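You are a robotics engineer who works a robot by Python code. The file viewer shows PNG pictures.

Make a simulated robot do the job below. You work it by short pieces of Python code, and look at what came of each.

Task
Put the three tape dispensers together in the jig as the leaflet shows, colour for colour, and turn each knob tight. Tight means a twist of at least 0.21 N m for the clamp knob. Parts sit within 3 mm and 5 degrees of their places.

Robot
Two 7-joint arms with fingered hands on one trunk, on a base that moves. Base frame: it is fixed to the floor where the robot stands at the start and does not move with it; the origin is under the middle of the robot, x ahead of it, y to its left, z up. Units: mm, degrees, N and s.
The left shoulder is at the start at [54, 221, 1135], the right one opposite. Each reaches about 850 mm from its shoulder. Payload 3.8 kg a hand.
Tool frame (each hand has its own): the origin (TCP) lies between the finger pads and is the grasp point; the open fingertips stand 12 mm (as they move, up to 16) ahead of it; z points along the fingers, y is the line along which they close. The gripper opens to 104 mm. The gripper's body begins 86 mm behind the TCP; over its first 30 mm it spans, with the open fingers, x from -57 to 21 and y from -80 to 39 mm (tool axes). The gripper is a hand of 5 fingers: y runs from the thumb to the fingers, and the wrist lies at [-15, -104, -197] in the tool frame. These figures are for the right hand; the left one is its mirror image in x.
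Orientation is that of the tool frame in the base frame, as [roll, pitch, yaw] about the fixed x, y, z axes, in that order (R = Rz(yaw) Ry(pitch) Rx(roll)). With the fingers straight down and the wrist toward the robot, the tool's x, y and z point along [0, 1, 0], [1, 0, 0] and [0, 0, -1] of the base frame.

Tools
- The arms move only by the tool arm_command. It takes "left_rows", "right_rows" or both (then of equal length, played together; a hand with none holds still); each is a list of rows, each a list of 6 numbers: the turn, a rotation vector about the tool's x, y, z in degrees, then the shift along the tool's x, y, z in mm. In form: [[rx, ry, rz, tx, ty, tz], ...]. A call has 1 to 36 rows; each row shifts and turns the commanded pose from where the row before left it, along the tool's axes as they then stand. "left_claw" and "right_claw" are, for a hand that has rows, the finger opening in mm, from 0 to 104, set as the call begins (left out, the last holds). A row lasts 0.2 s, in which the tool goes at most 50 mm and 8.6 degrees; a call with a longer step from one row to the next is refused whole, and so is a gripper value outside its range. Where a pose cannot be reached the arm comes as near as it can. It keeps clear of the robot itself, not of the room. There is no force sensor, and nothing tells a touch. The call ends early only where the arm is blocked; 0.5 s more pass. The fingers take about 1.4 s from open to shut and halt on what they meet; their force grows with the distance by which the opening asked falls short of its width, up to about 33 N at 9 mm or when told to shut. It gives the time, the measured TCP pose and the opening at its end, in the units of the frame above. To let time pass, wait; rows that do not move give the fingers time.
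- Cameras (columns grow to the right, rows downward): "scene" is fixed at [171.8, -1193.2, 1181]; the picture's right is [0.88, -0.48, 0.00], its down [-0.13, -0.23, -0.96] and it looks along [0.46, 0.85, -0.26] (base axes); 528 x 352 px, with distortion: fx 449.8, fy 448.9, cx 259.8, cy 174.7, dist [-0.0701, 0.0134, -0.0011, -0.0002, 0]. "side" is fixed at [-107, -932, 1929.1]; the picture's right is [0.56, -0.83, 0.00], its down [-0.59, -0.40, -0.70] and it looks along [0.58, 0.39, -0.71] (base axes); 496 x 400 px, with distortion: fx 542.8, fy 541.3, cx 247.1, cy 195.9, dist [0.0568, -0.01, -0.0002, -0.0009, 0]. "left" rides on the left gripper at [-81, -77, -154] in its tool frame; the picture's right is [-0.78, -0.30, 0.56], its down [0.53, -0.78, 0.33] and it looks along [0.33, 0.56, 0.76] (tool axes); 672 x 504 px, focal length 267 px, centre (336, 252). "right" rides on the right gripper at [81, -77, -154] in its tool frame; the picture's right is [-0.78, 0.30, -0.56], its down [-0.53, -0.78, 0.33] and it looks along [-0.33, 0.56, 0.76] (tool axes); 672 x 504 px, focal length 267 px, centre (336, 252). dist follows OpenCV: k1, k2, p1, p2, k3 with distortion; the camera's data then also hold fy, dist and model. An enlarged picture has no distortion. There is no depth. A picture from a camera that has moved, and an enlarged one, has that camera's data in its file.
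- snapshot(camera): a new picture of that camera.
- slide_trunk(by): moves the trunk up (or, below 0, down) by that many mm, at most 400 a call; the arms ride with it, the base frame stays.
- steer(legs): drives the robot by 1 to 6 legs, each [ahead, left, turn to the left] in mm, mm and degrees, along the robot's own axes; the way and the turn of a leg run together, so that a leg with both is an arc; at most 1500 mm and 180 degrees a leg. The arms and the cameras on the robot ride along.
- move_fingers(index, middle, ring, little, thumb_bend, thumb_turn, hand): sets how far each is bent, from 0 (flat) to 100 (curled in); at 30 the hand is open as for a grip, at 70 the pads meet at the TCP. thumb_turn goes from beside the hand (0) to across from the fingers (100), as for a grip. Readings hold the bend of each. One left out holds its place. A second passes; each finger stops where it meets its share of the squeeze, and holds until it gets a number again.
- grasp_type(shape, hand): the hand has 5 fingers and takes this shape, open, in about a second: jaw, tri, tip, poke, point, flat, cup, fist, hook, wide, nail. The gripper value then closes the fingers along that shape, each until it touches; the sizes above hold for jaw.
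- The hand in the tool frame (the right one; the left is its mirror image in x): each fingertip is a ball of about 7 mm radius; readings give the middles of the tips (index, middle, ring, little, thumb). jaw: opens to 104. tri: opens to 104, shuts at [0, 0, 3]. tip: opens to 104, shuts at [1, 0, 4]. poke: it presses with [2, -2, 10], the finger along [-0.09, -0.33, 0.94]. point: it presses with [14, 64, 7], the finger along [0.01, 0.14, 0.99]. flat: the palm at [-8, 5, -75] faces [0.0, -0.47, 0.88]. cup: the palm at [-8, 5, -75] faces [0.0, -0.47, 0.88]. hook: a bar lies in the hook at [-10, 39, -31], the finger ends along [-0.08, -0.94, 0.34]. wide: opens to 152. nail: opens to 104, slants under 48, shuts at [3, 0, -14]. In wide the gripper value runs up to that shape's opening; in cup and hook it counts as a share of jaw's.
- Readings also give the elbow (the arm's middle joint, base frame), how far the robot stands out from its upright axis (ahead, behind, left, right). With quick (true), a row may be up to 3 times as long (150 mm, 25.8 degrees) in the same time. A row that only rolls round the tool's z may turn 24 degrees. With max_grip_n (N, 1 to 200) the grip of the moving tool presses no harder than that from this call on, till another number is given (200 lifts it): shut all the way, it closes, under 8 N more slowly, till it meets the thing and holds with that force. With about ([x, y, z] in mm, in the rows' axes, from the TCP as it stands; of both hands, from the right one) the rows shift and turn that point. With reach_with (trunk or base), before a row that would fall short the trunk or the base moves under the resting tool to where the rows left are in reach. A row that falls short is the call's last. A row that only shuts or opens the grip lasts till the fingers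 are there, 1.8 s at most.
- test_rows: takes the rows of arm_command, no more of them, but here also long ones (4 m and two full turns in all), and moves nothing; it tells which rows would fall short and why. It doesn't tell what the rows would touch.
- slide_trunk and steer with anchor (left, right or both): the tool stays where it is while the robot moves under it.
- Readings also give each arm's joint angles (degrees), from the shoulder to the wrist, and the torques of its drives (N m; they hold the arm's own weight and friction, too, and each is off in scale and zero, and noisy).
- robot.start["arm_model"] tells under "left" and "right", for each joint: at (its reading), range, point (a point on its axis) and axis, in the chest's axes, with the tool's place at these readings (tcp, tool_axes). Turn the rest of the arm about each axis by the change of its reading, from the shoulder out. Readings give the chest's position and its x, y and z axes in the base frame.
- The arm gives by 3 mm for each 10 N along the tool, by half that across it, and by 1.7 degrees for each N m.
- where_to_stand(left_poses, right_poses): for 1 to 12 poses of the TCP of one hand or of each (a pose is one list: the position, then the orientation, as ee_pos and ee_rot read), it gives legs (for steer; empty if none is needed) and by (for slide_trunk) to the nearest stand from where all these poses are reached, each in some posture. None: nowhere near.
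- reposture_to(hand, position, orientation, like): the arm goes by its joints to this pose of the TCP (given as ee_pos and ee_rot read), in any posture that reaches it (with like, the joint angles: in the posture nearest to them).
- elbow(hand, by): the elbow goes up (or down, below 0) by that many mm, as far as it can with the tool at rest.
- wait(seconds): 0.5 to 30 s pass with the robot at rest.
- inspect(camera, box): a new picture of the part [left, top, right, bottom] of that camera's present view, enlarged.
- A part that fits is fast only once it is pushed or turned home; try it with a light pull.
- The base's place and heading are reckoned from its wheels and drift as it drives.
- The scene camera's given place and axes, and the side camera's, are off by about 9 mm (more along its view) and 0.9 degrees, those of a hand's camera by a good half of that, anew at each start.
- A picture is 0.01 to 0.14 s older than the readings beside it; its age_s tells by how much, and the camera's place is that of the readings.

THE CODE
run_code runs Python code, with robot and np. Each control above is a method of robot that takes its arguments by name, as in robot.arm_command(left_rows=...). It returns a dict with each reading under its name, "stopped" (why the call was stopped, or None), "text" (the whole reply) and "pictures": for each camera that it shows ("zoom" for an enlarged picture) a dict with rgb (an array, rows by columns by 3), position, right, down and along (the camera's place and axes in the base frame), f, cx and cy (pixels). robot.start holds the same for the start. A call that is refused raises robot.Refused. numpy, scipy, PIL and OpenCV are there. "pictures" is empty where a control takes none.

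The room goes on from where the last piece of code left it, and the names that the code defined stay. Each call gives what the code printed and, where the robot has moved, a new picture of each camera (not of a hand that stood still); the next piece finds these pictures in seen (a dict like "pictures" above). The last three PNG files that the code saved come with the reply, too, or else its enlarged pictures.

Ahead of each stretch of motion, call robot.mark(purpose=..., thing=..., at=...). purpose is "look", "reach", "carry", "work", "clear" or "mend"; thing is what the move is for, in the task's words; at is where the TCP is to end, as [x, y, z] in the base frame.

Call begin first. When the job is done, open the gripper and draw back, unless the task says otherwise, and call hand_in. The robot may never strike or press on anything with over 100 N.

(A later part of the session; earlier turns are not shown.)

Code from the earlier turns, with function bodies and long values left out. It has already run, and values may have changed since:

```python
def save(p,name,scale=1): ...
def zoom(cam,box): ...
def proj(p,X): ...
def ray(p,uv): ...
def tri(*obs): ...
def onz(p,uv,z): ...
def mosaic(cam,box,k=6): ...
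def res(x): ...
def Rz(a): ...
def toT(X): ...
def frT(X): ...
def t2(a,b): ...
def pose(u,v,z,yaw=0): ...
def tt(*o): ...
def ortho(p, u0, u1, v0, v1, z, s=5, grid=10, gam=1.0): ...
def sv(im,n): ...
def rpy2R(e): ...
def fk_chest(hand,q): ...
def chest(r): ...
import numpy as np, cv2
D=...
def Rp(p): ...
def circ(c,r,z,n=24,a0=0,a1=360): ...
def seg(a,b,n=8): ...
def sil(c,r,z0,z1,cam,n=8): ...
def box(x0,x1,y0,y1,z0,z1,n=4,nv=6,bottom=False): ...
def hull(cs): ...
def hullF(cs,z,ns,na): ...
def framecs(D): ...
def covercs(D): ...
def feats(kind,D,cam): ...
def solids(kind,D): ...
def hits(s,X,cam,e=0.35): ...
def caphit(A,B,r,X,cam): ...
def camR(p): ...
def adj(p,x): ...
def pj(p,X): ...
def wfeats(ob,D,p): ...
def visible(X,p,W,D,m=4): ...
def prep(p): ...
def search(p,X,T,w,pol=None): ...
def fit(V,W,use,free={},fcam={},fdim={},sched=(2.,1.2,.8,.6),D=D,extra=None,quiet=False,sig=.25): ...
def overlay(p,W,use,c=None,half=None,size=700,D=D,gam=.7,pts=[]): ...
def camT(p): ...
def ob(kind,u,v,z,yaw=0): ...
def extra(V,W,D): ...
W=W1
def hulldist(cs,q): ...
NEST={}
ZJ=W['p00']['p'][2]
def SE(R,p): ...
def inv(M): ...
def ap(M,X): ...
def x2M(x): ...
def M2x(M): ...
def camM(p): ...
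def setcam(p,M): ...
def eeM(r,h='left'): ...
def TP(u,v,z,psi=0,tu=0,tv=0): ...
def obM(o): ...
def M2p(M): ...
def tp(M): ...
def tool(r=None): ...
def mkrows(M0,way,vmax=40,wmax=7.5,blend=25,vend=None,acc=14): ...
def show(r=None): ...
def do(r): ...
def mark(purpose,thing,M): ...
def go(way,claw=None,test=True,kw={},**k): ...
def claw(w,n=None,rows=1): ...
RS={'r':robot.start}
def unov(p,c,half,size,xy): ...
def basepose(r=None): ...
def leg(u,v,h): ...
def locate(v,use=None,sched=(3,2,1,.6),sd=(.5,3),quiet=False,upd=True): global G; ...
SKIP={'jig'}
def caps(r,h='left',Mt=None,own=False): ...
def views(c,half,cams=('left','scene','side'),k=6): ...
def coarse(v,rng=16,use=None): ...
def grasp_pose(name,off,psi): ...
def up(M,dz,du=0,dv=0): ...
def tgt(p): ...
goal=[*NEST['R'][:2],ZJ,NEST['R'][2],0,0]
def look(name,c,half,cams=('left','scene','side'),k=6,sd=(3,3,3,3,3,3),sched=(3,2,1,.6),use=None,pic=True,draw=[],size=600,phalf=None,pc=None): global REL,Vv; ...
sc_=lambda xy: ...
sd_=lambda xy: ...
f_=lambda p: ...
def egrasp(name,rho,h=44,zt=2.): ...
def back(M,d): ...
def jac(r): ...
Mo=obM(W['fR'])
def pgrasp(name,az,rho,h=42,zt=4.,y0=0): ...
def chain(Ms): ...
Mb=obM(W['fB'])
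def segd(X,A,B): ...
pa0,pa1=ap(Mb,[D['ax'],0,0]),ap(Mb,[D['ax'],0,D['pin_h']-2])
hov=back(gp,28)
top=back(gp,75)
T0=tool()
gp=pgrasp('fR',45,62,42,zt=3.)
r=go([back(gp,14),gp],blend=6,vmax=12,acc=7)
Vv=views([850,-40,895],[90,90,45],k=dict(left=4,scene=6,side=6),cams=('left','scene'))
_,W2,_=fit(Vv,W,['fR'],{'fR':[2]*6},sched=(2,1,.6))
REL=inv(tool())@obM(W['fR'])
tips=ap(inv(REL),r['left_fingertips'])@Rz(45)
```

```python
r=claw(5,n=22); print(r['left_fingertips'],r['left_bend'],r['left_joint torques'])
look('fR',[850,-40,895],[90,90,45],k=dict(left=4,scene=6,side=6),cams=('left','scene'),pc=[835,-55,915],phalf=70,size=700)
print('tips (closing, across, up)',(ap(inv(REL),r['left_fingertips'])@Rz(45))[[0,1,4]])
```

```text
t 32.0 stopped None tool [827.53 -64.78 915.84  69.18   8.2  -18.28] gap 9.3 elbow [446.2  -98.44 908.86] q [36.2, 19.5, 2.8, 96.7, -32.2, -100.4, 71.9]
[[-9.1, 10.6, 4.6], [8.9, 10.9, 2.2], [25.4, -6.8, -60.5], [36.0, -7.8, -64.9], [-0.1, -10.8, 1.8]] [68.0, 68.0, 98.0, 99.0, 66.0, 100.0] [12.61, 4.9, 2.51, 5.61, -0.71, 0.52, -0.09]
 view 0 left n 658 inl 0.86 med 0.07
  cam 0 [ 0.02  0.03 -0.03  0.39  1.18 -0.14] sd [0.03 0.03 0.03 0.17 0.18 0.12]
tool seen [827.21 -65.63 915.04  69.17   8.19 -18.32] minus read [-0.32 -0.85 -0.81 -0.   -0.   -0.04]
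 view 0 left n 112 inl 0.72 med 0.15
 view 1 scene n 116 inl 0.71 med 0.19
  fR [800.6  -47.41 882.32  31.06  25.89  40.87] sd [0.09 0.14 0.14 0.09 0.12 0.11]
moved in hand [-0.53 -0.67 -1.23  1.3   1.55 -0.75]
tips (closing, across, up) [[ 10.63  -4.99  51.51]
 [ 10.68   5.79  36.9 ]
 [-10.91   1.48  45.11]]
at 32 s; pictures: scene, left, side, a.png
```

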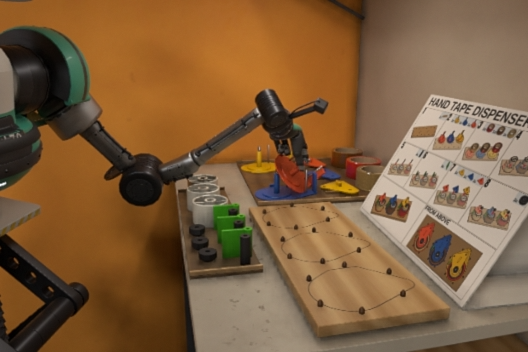

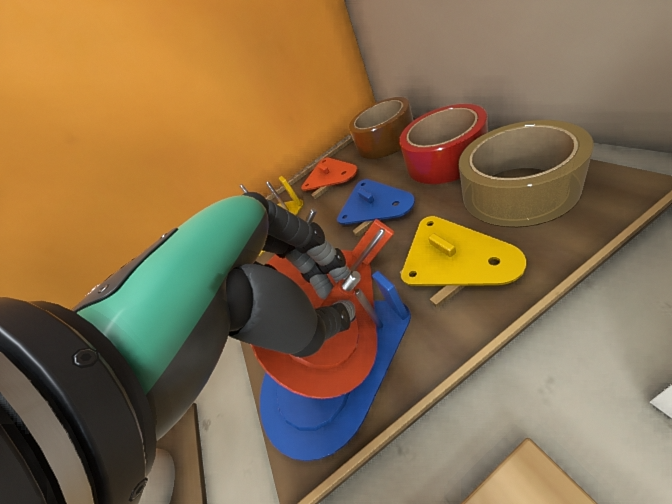

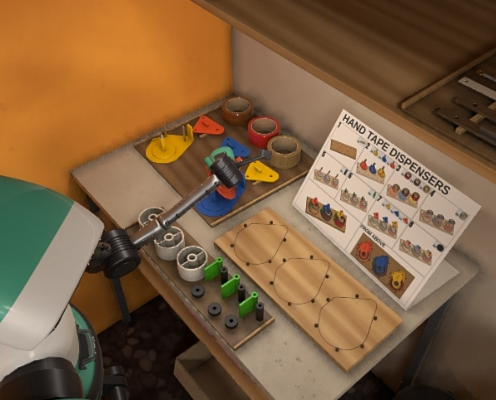

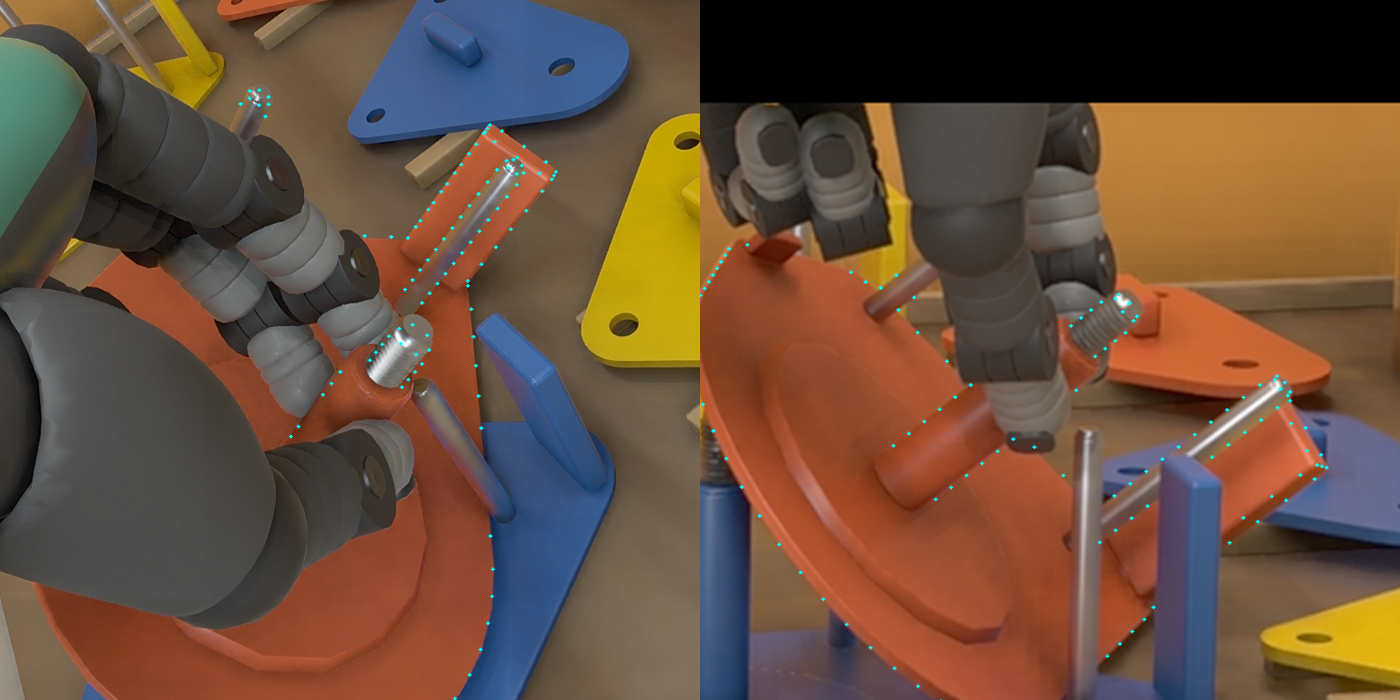

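```python
T0=tool()
r=go([up(T0,20,-1,1)],vmax=6,acc=4); print(r['left_fingertips'],r['left_bend'],r['left_joint torques'])
look('fR',[850,-40,910],[90,90,45],k=dict(left=4,scene=6,side=6),cams=('left','scene'),pc=[835,-55,915],phalf=80,size=700,sched=(5,4,3,2,1,.6),sd=[5]*6)
print('tips (closing, across, up)',(ap(inv(REL),r['left_fingertips'])@Rz(45))[[0,1,4]])
```

```text
t 33.5 stopped None tool [825.54 -67.07 934.64  69.19   8.16 -18.41] gap 9.1 elbow [ 452.22 -100.66  914.16] q [37.9, 19.8, 2.9, 98.0, -32.3, -102.5, 69.9]
[[-9.2, 10.9, 4.6], [8.1, 10.0, 4.7], [25.1, -4.3, -65.9], [37.1, -5.4, -70.2], [-0.6, -11.2, 1.9]] [67.0, 68.0, 100.0, 100.0, 66.0, 100.0] [12.53, 5.01, 2.64, 5.38, -0.82, 0.63, -0.07]
 view 0 left n 680 inl 0.76 med 0.06
  cam 0 [-0.06  0.02  0.02 -1.27 -0.34  0.74] sd [0.04 0.04 0.04 0.25 0.27 0.17]
tool seen [824.78 -65.89 934.76  69.18   8.1  -18.38] minus read [-0.76  1.18  0.12 -0.   -0.06  0.03]
 view 0 left n 112 inl 0.70 med 0.23
 view 1 scene n 129 inl 0.77 med 0.18
  fR [800.2  -49.52 898.79  29.43  22.43  37.14] sd [0.09 0.13 0.12 0.09 0.11 0.11]
moved in hand [-4.71 -1.55 -1.96  1.46 -3.9  -0.15]
tips (closing, across, up) [[ 10.73  -4.87  51.96]
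 [  9.9    4.49  37.41]
 [-11.46   1.05  45.47]]
at 33 s; pictures: scene, left, side, a.png
```

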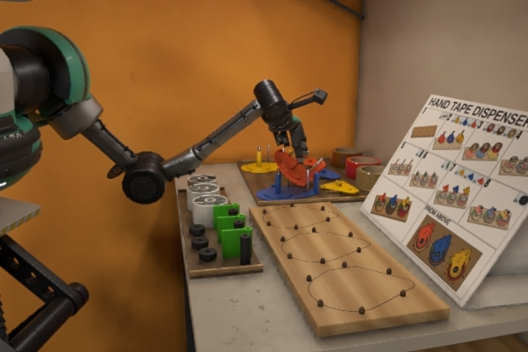

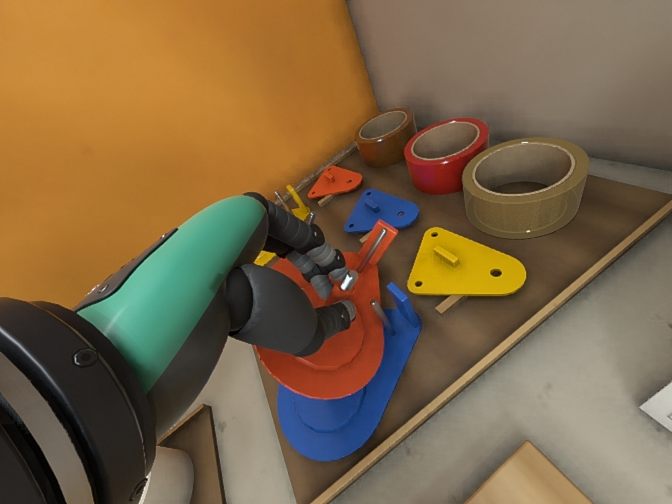

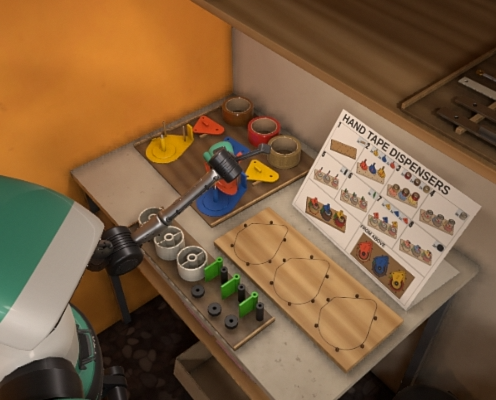

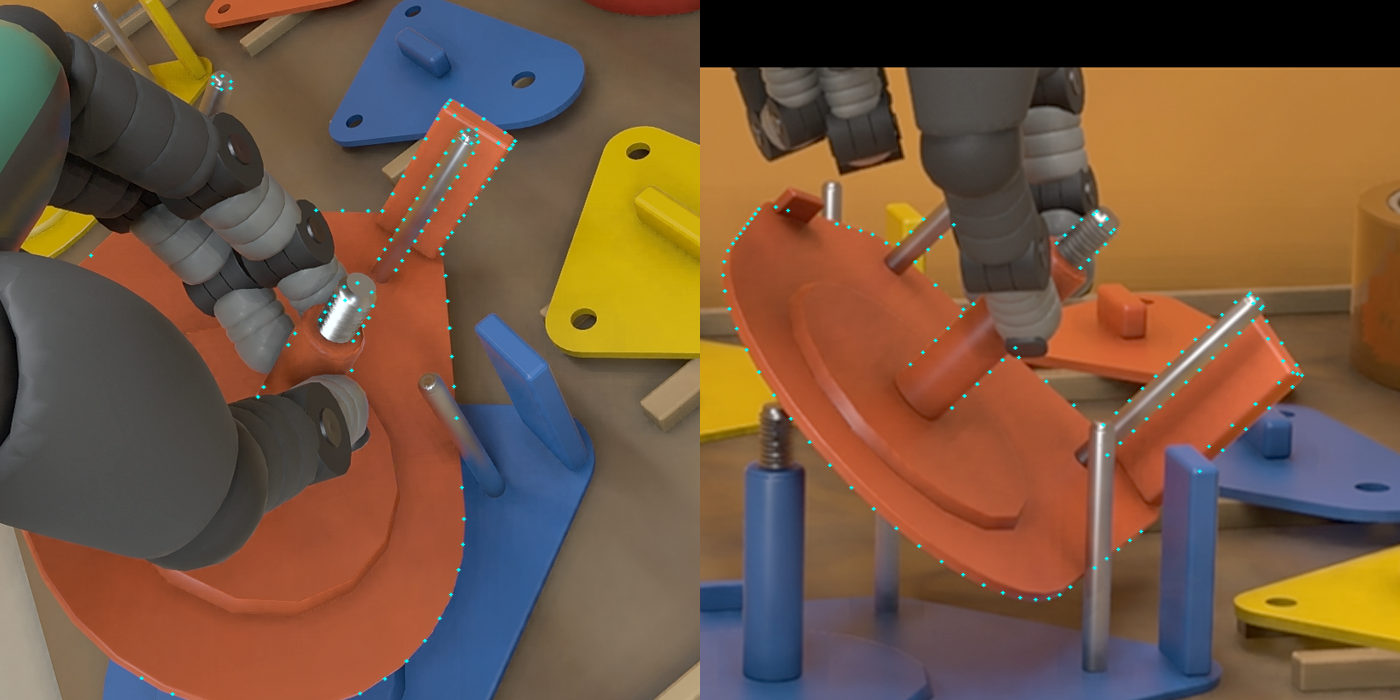

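```python
T0=tool(); T1=tgt(goal); mark('carry','red frame',T1)
r=go([up(T0,62,-3,3),up(T1,88,20,60),up(T1,72,0,5),up(T1,34)],blend=22,vmax=30,wmax=6,acc=8)
print(r['left_fingertips'],r['left_joint torques'])
look('fR',[760,-263,895],[90,80,45],k=dict(left=4,scene=6,side=6),draw=['p0%d'%j for j in range(6)],sched=(7,5,4,3,2,1,.6),sd=[8]*6)
print('error',W['fR']['p']-goal); print('tips (closing, across, up)',(ap(inv(REL),r['left_fingertips'])@Rz(45))[[0,1,4]])
```

```text
t 37.5 stopped None tool [ 738.91 -261.86  930.25   46.89  -36.93  -42.94] gap 9.6 elbow [295.16 -79.85 853.44] q [4.4, 13.5, -2.3, 132.5, -16.4, -68.6, 95.6]
[[-9.2, 10.9, 4.6], [7.8, 9.7, 3.3], [25.1, -4.3, -65.9], [37.1, -5.4, -70.2], [-0.6, -11.2, 1.9]] [5.76, 1.59, 2.64, 6.35, -0.59, 1.06, -0.12]
 view 0 left n 171 inl 0.77 med 0.07
  cam 0 [ 0.17  0.1  -0.11 -1.01  0.13 -0.48] sd [0.08 0.09 0.06 0.46 0.49 0.17]
tool seen [ 738.57 -261.14  930.6    46.9   -36.95  -43.17] minus read [-0.34  0.72  0.34  0.01 -0.02 -0.23]
 view 0 left n 116 inl 0.94 med 0.11
 view 1 scene n 173 inl 0.87 med 0.12
 view 2 side n 145 inl 0.85 med 0.13
  fR [ 742.24 -264.01  886.03    0.18   -1.47   -0.12] sd [0.06 0.08 0.07 0.06 0.07 0.07]
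moved in hand [-1.56 -0.06 -0.13  0.87 -0.77  1.83]
error [ 1.06 -0.58 32.87  0.04 -1.47 -0.12]
tips (closing, across, up) [[  9.74  -4.69  50.23]
 [  8.75   5.92  36.87]
 [-12.34   1.3   43.45]]
at 38 s; pictures: scene, left, side, a.png
```

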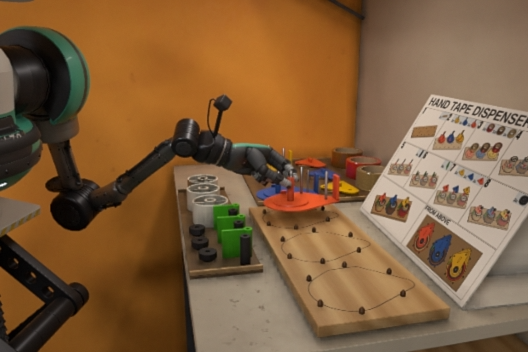

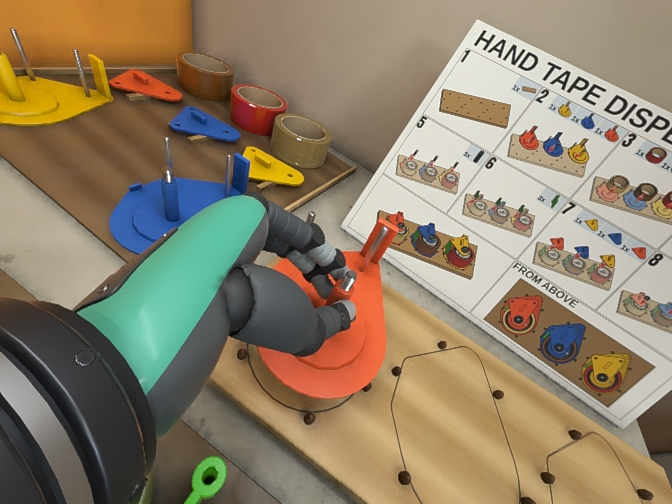

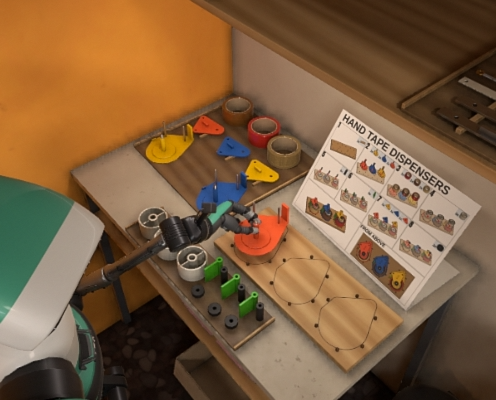

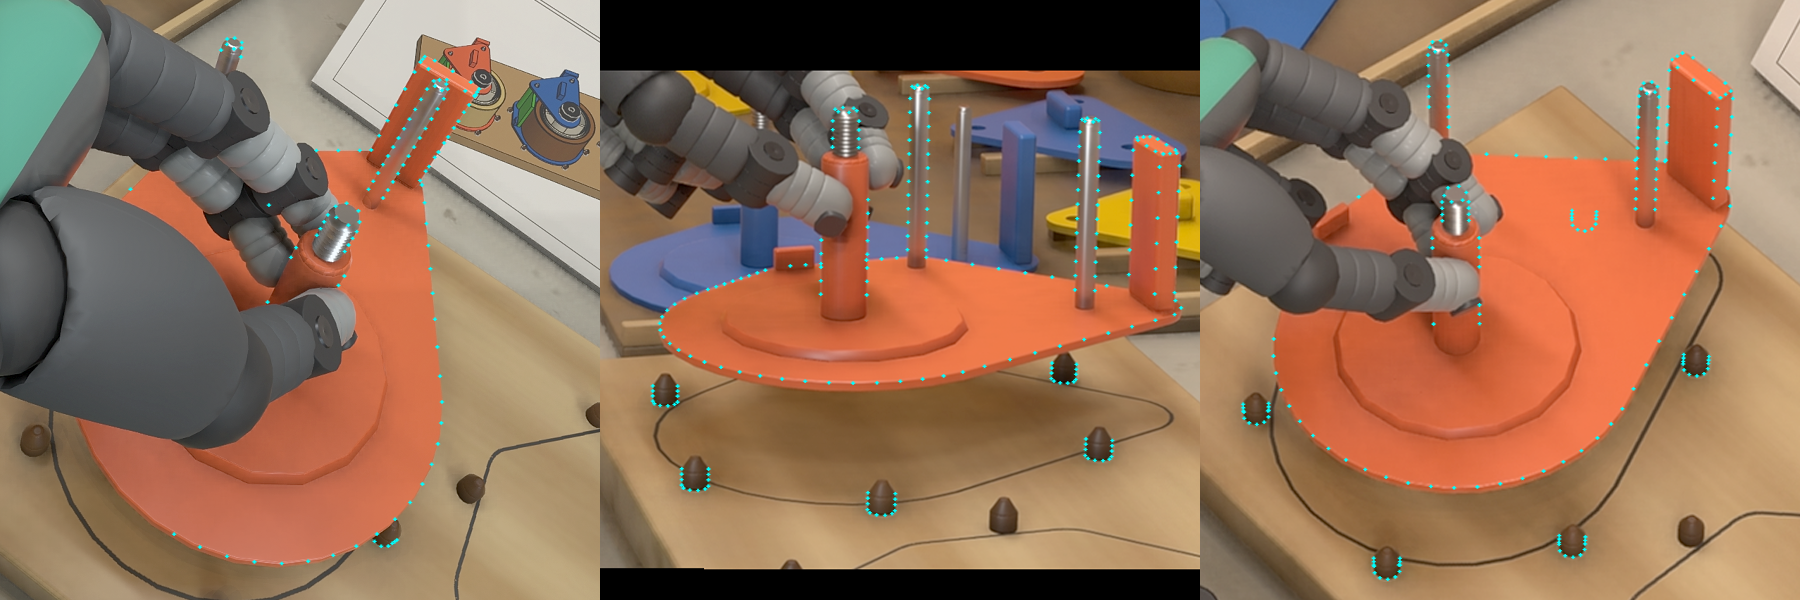

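```python
ERR=[]
def step(name,p,c,half,way=[],**k):
    """move the held part to pose p, then measure it"""
    T0=tool(); T1=tgt(p); mk={a:k.pop(a) for a in('vmax','acc','blend','vend') if a in k}
    r=go(list(way)+[T1],**mk); look(name,c,half,**k)
    e=tp(tool())-tp(T1); ERR.append((tp(T1)-tp(T0),e)); print('arm: asked',ERR[-1][0],'error',e); print('part error',W[name]['p']-np.array(p)); print('torques',r['left_joint torques'])
    return r
g=np.array(goal,float); kk=dict(left=4,scene=6,side=6)
r=step('fR',g+[0,0,13,0,0,0],[760,-263,885],[90,80,40],vmax=12,acc=7,k=kk,pic=False)
```

```text
t 38.6 stopped None tool [ 737.14 -261.06  911.69   46.2   -35.97  -43.39] gap 10.2 elbow [287.9  -72.47 851.77] q [2.1, 14.1, -3.3, 131.1, -18.7, -65.7, 97.3]
 view 0 left n 135 inl 0.79 med 0.08
  cam 0 [-0.23 -0.03  0.01  0.27 -0.21  0.7 ] sd [0.1  0.14 0.1  0.67 0.57 0.22]
tool seen [ 737.35 -261.41  911.     46.25  -36.05  -43.18] minus read [ 0.21 -0.35 -0.7   0.05 -0.08  0.21]
 view 0 left n 117 inl 0.95 med 0.11
 view 1 scene n 174 inl 0.85 med 0.12
 view 2 side n 149 inl 0.82 med 0.11
  fR [ 741.72 -263.4   866.53    0.11   -0.43   -1.08] sd [0.06 0.08 0.08 0.06 0.07 0.06]
moved in hand [-0.2  -0.67 -0.02  0.48 -0.08  0.13]
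arm: asked [ -0.96  -0.56 -19.81  -0.59   1.17   0.38] error [-0.25  0.29  0.2  -0.06 -0.27 -0.38]
part error [ 0.54  0.03  0.37 -0.04 -0.43 -1.08]
torques [5.75, 1.35, 2.79, 6.59, -0.61, 0.87, -0.16]
at 39 s; pictures: scene, left, side, 407_zoom.png, 408_zoom.png, 409_zoom.png
```

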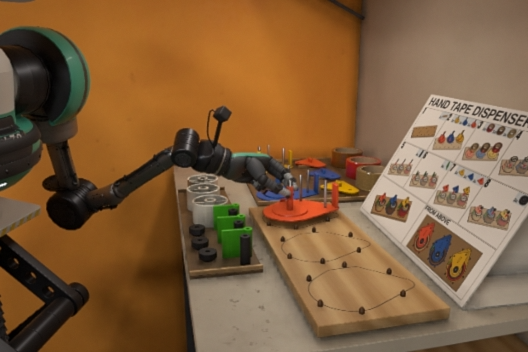

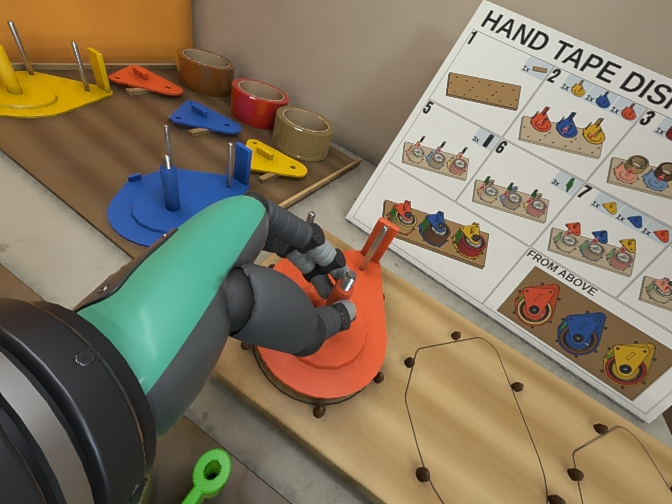

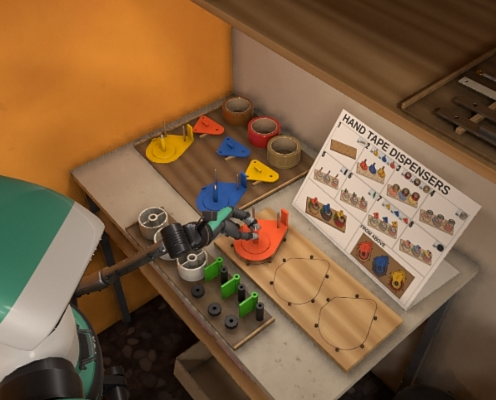

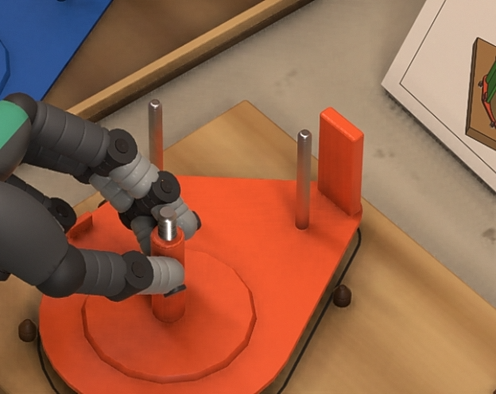

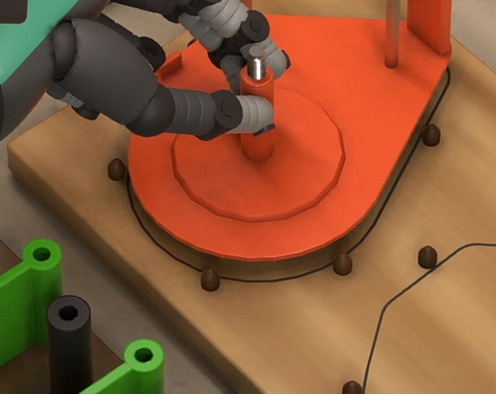

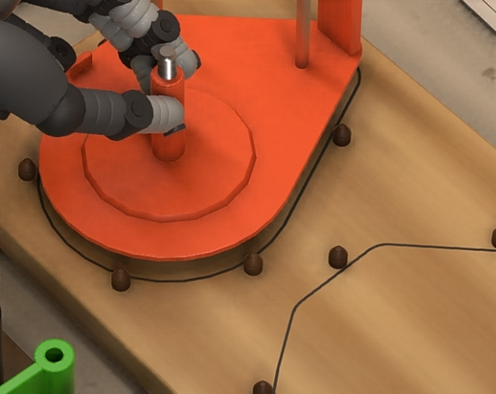

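```python
r=step('fR',g+[0,0,-0.3,0,0,0],[760,-263,880],[90,80,40],vmax=7,acc=4,k=kk)
```

```text
t 39.7 stopped None tool [ 737.58 -261.15  897.99   46.62  -35.32  -41.73] gap 9.7 elbow [288.99 -71.96 851.28] q [1.9, 13.9, -3.4, 129.6, -18.6, -65.4, 97.1]
 view 0 left n 155 inl 0.81 med 0.06
  cam 0 [0.14 0.05 0.09 0.3  0.36 0.37] sd [0.09 0.12 0.09 0.56 0.47 0.2 ]
tool seen [ 738.14 -261.39  897.88   46.49  -35.3   -41.8 ] minus read [ 0.57 -0.23 -0.12 -0.13  0.02 -0.07]
 view 0 left n 118 inl 0.94 med 0.11
 view 1 scene n 168 inl 0.85 med 0.09
 view 2 side n 145 inl 0.89 med 0.10
  fR [ 741.5  -263.16  853.17    0.38   -0.01    0.01] sd [0.06 0.08 0.08 0.06 0.07 0.07]
moved in hand [-0.21 -0.39  0.27  0.13 -0.27 -0.13]
arm: asked [  0.3   -0.37 -13.59   0.23   0.55   0.98] error [0.49 0.39 0.47 0.01 0.2  0.4 ]
part error [ 0.31  0.28  0.31  0.23 -0.01  0.01]
torques [5.76, 1.56, 2.58, 5.7, -0.53, 0.67, -0.18]
at 40 s; pictures: scene, left, side, a.png
```

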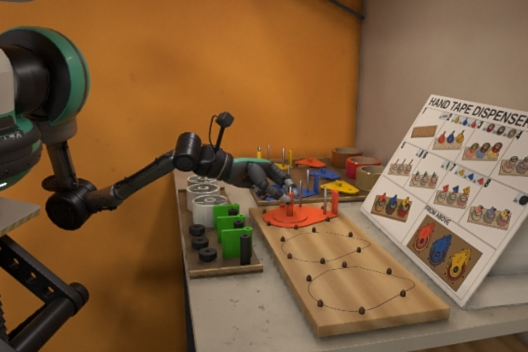

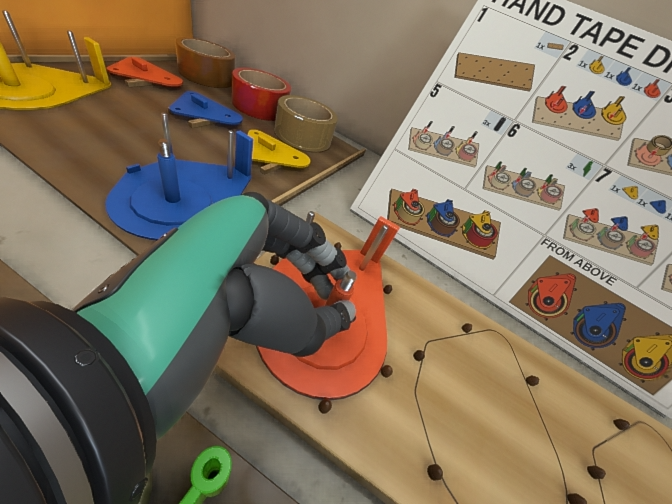

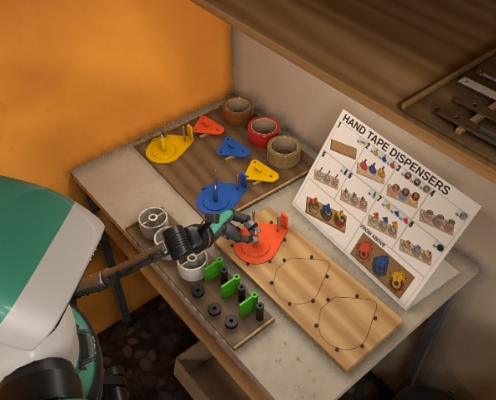

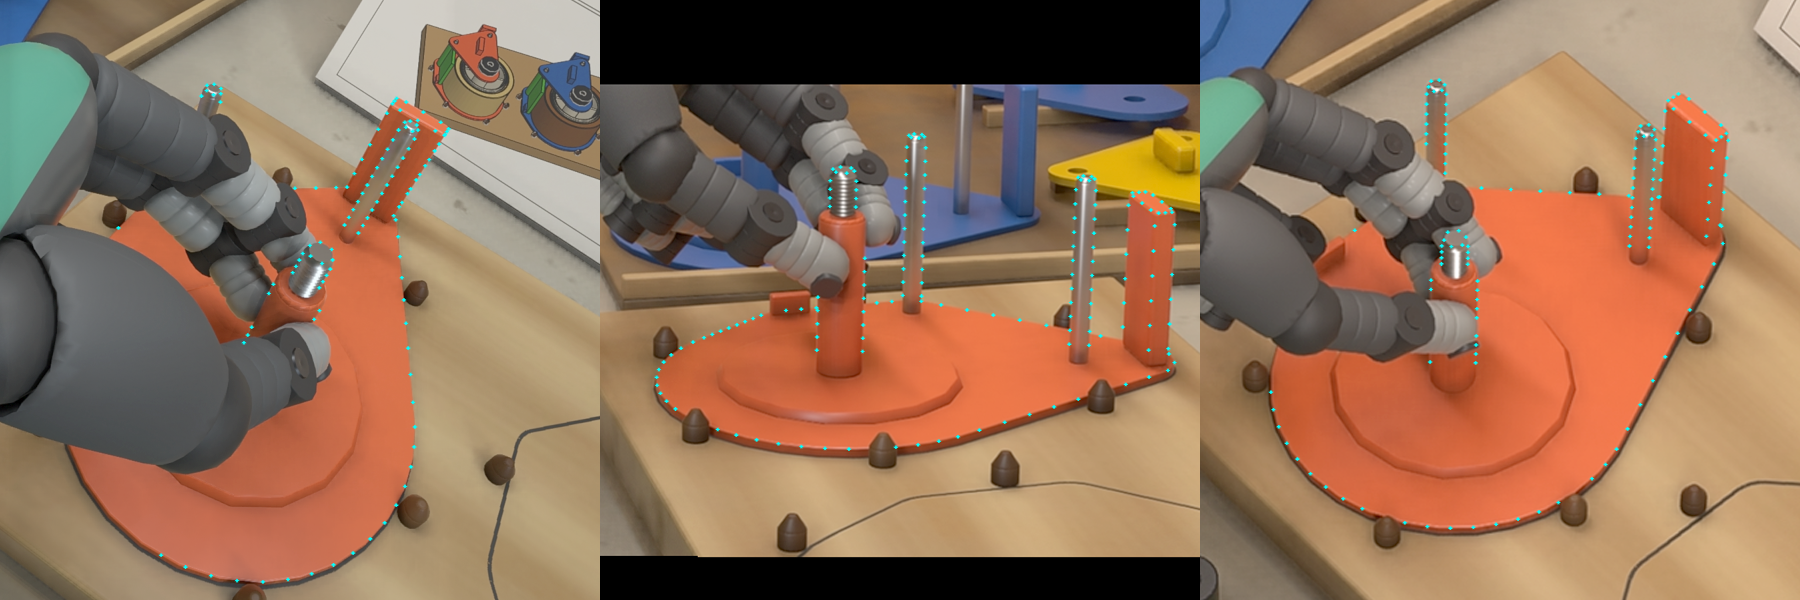

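```python
Vs=views([650,-220,920],[110,80,70],cams=('scene','side'))
Wv={n:dict(W[n],p=W[n]['p']+[0,150.3,0,0,0,0]) for n in('g1','g2','g3','r1','r2','r3')}
sv(np.hstack([overlay(dict(x,caps=[]),Wv,list(Wv),c=[650,-220,920],half=130,size=850) for x in Vs]),'a.png')
for az,rho in((45,58),(70,58)):
  for c in 'BY':
    g_=pgrasp('f'+c,az,rho,42,zt=3.); rel=inv(g_)@obM(W['f'+c]); Tn=obM(dict(p=np.array([*NEST[c][:2],ZJ,NEST[c][2],0,0])))@inv(rel)
    print(c,az,'wrist',ap(g_,[15,-104,-197]),ap(Tn,[15,-104,-197]),chain([up(tool(),80),up(g_,80),g_,up(g_,80),up(Tn,80),Tn]))
```

```text
B 45 wrist [568.15  -1.35 973.35] [ 542.24 -362.25  988.42] every row is in reach
Y 45 wrist [581.49 270.61 973.35] [ 542.52 -512.57  988.42] every row is in reach
B 70 wrist [562.23 -90.23 973.35] [ 539.14 -451.27  988.42] every row is in reach
Y 70 wrist [574.42 181.81 973.35] [ 539.42 -601.59  988.42] every row is in reach
at 40 s; pictures: scene, side, a.png
```

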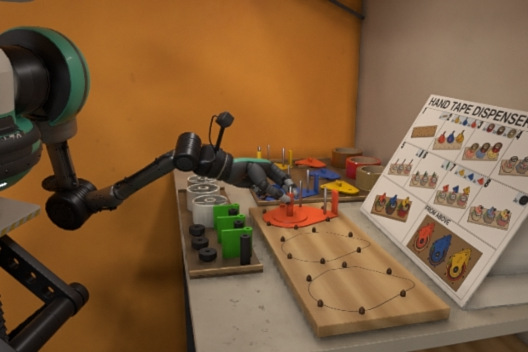

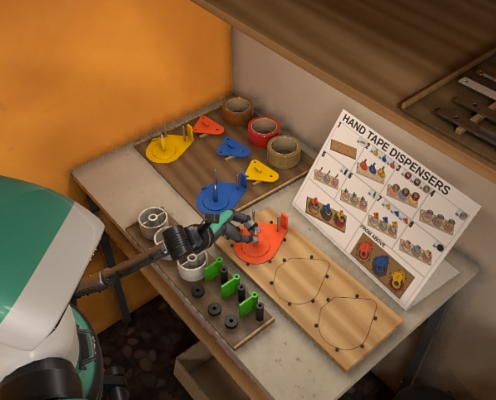

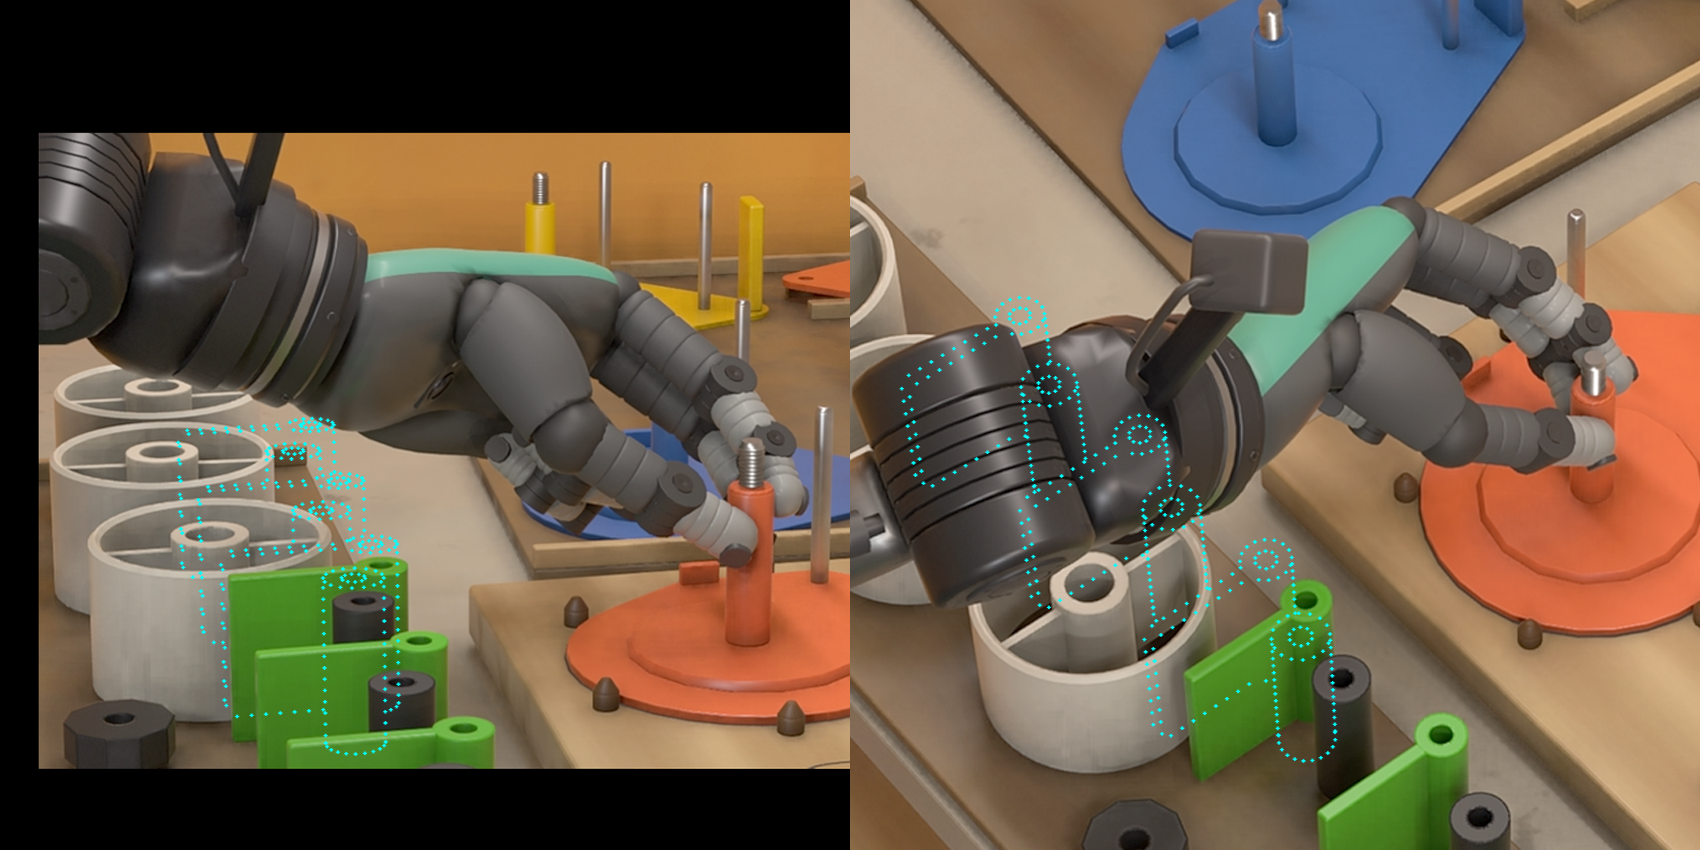

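```python
T0=tool(); mark('clear','red frame',up(back(T0,15),50))
r=claw(32)
gp=pgrasp('fB',45,59,41,zt=3.); hov=up(back(gp,18),14)
mark('reach','blue frame',gp)
r=go([up(back(T0,18),25),up(back(T0,25),55),up(back(gp,30),55),hov],blend=20,vmax=34,acc=9)
def pre(name,c,half,cams=('left','scene','side'),sd=(2,2,0,2,0,0),k=dict(left=4,scene=6,side=6),extra=[],size=600,phalf=None,pc=None,use=None):
    global Vv
    Vv=views(c,half,cams,k); Vv[0]=locate(Vv[0],use=use or [n for n in W if n not in SKIP],sched=(2.5,1.5,1,.6))
    _,W2,_=fit(Vv,W,[name]+extra,{n:sd for n in [name]+extra},sched=(2,1,.6))
    for n in [name]+extra: W[n]=W2[n]
    sv(np.hstack([overlay(x,W,[name]+extra,c=c if pc is None else pc,half=phalf or np.max(half),size=size) for x in Vv]),'a.png')
pre('fB',[800,-60,870],[110,110,40],phalf=90); print('arm error',tp(tool())-tp(hov))
```

```text
t 41.4 stopped None tool [ 737.17 -261.25  897.58   46.38  -35.3   -41.66] gap 33.1 elbow [286.34 -73.66 848.83] q [1.8, 13.9, -3.5, 129.6, -18.7, -65.3, 97.1]
t 44.6 stopped None tool [755.46 -44.45 904.06  43.25 -43.09 -40.55] gap 33.1 elbow [250.96  11.92 887.36] q [-12.3, 24.2, 37.4, 120.9, 37.7, -47.4, 67.0]
 view 0 left n 608 inl 0.73 med 0.07
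  cam 0 [-0.1  -0.16  0.04  0.29 -1.18 -1.37] sd [0.04 0.04 0.02 0.25 0.25 0.1 ]
tool seen [754.8  -43.82 905.48  43.32 -42.97 -40.42] minus read [-0.65  0.63  1.42  0.07  0.12  0.13]
 view 0 left n 112 inl 0.12 med 0.37
 view 1 scene n 174 inl 0.27 med 0.30
 view 2 side n 173 inl 0.16 med 0.39
  fB [765.7  -59.18 838.08  -1.68   0.     0.  ] sd [0.12 0.15 0.16]
arm error [ 1.51  2.24  1.58 -0.   -0.05  0.06]
at 45 s; pictures: scene, left, side, a.png
```

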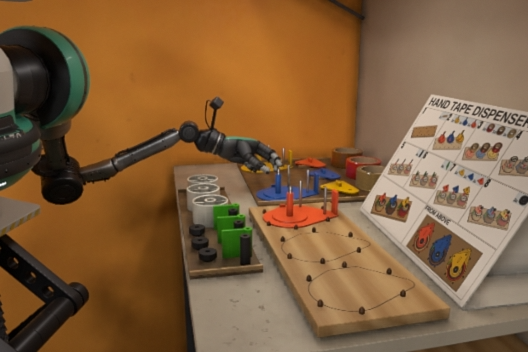

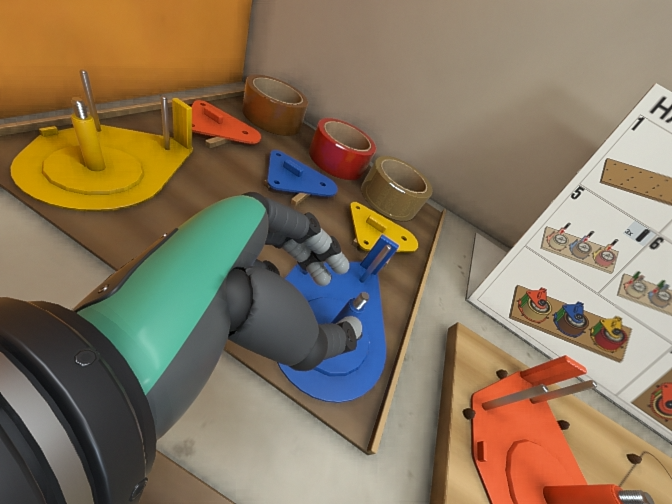

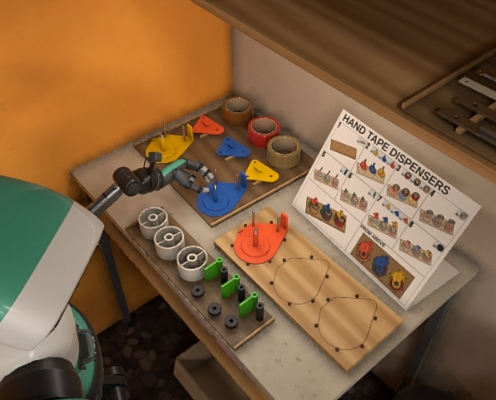

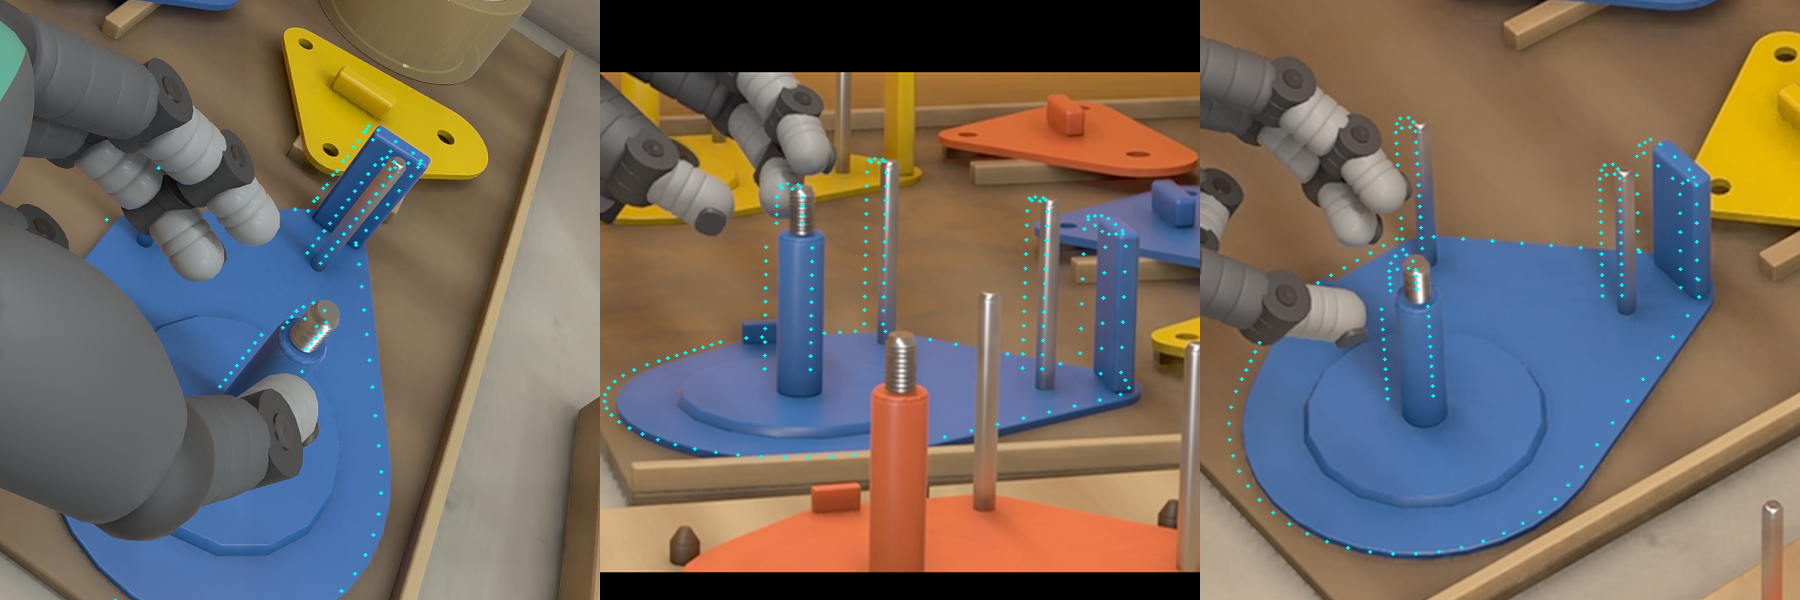

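```python
W['fB']['p']=W['fB']['p']+[4,0,0,0,0,0]
_,W2,_=fit(Vv,W,['fB'],{'fB':[4]*6},sched=(4,3,2,1,.6)); W['fB']=W2['fB']
sv(np.hstack([overlay(x,W,['fB'],c=[800,-60,870],half=90,size=600) for x in Vv]),'a.png')
print(ap(inv(tool())@obM(W['fB']),[[D['bx'],D['by'],D['pin_h']],[0,0,D['stud_h']]]),RS['r']['left_fingertips'],RS['r']['left_joint torques'])
```

```text
view 0 left n 117 inl 0.91 med 0.09
 view 1 scene n 175 inl 0.83 med 0.11
 view 2 side n 176 inl 0.83 med 0.10
  fB [768.85 -61.73 838.11  -2.     0.05   0.02] sd [0.06 0.07 0.07 0.06 0.07 0.06]
[[ -1.53  64.93  13.97]
 [-12.82  -2.08  18.82]] [[-9.0, 23.1, 3.6], [8.9, 23.4, 3.3], [25.2, -6.5, -55.1], [36.7, -8.5, -62.0], [0.4, -23.7, 3.0]] [2.25, 6.98, 5.01, 6.02, -0.04, 0.95, -0.14]
at 45 s; pictures: a.png
```

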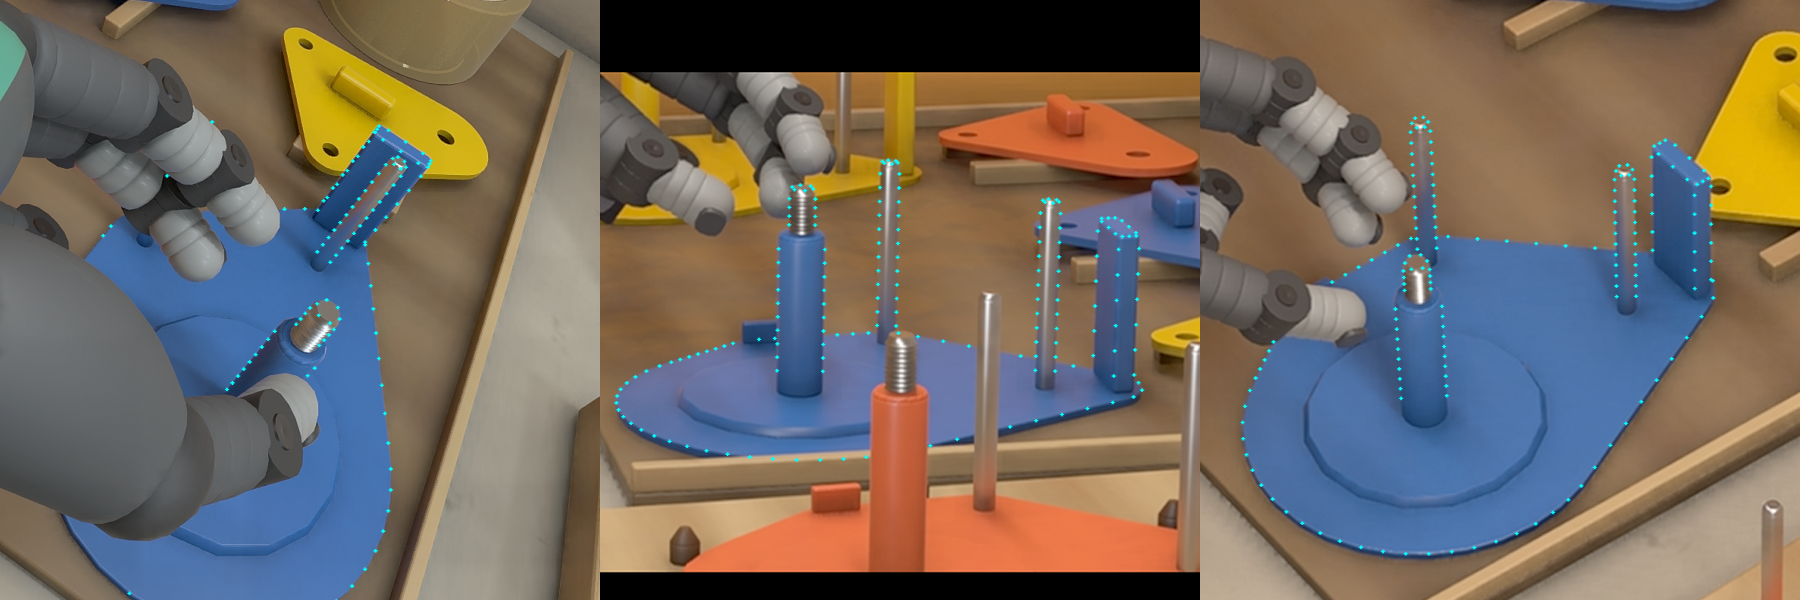

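```python
W['fB']['p'][4:]=0
def frame_pick(name,az,rho):
    global REL,r,Vv
    gp=pgrasp(name,az,rho,41,zt=3.)
    r=go([up(back(gp,9),4),gp],blend=6,vmax=12,acc=7)
    c=ap(obM(W[name]),[30,0,35])
    Vv=views(c,[110,110,40],('left',),4); Vv[0]=locate(Vv[0],sched=(2.5,1.5,1,.6))
    REL=inv(tool())@obM(W[name]); tips=(ap(inv(REL),r['left_fingertips'])@Rz(az))[[0,1,4]]; print('tips',tips)
    if abs(tips[:,1].mean())>2 or tips[0,2]>52: raise Exception('off')
    r=claw(5,n=22); print(r['left_fingertips'])
    r=go([up(tool(),14)],vmax=7,acc=4)
    look(name,c+[0,0,14],[90,80,45],k=kk,sched=(5,4,3,2,1,.6),sd=[5]*6)
    print('tips',(ap(inv(REL),r['left_fingertips'])@Rz(az))[[0,1,4]])
frame_pick('fB',45,59)
```

```text
t 46.1 stopped None tool [765.96 -60.24 883.14  43.32 -42.97 -40.42] gap 33.1 elbow [253.08   3.44 883.43] q [-10.2, 23.0, 32.7, 118.0, 33.3, -44.4, 68.0]
 view 0 left n 671 inl 0.88 med 0.07
  cam 0 [ 0.02 -0.03 -0.01 -0.2   0.77  1.75] sd [0.03 0.02 0.02 0.13 0.15 0.09]
tool seen [766.72 -60.32 881.37  43.35 -42.93 -40.44] minus read [ 0.76 -0.08 -1.77  0.03  0.04 -0.02]
tips [[ 22.56  -5.11  49.1 ]
 [ 22.79   4.38  33.91]
 [-24.28  -0.01  41.39]]
t 47.4 stopped None tool [766.56 -60.47 881.17  43.31 -42.77 -40.32] gap 10.2 elbow [253.13   1.4  881.11] q [-10.2, 23.0, 32.7, 118.0, 33.2, -44.4, 68.0]
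[[-8.0, 9.4, 2.8], [10.0, 10.8, 3.1], [25.0, -7.0, -59.9], [35.6, -8.0, -65.0], [0.1, -11.6, 2.4]]
t 48.7 stopped None tool [766.25 -60.79 894.67  43.4  -42.8  -40.29] gap 10.0 elbow [255.74   3.19 882.71] q [-9.8, 23.6, 33.5, 119.5, 33.4, -46.7, 68.9]
 view 0 left n 449 inl 0.88 med 0.05
  cam 0 [-0.01  0.11 -0.05 -0.92 -0.04 -0.06] sd [0.06 0.05 0.02 0.35 0.37 0.15]
tool seen [765.99 -60.35 894.52  43.38 -42.92 -40.33] minus read [-0.26  0.44 -0.16 -0.02 -0.12 -0.03]
 view 0 left n 120 inl 0.79 med 0.13
 view 1 scene n 168 inl 0.81 med 0.11
 view 2 side n 144 inl 0.71 med 0.12
  fB [766.63 -63.41 851.73  -1.    -2.48   0.83] sd [0.06 0.08 0.07 0.07 0.07 0.06]
moved in hand [-2.5   0.64  1.02 -1.33 -1.7   0.47]
tips [[  8.31  -5.18  49.29]
 [ 11.14   4.33  33.18]
 [-11.97  -0.05  42.13]]
at 49 s; pictures: scene, left, side, a.png
```

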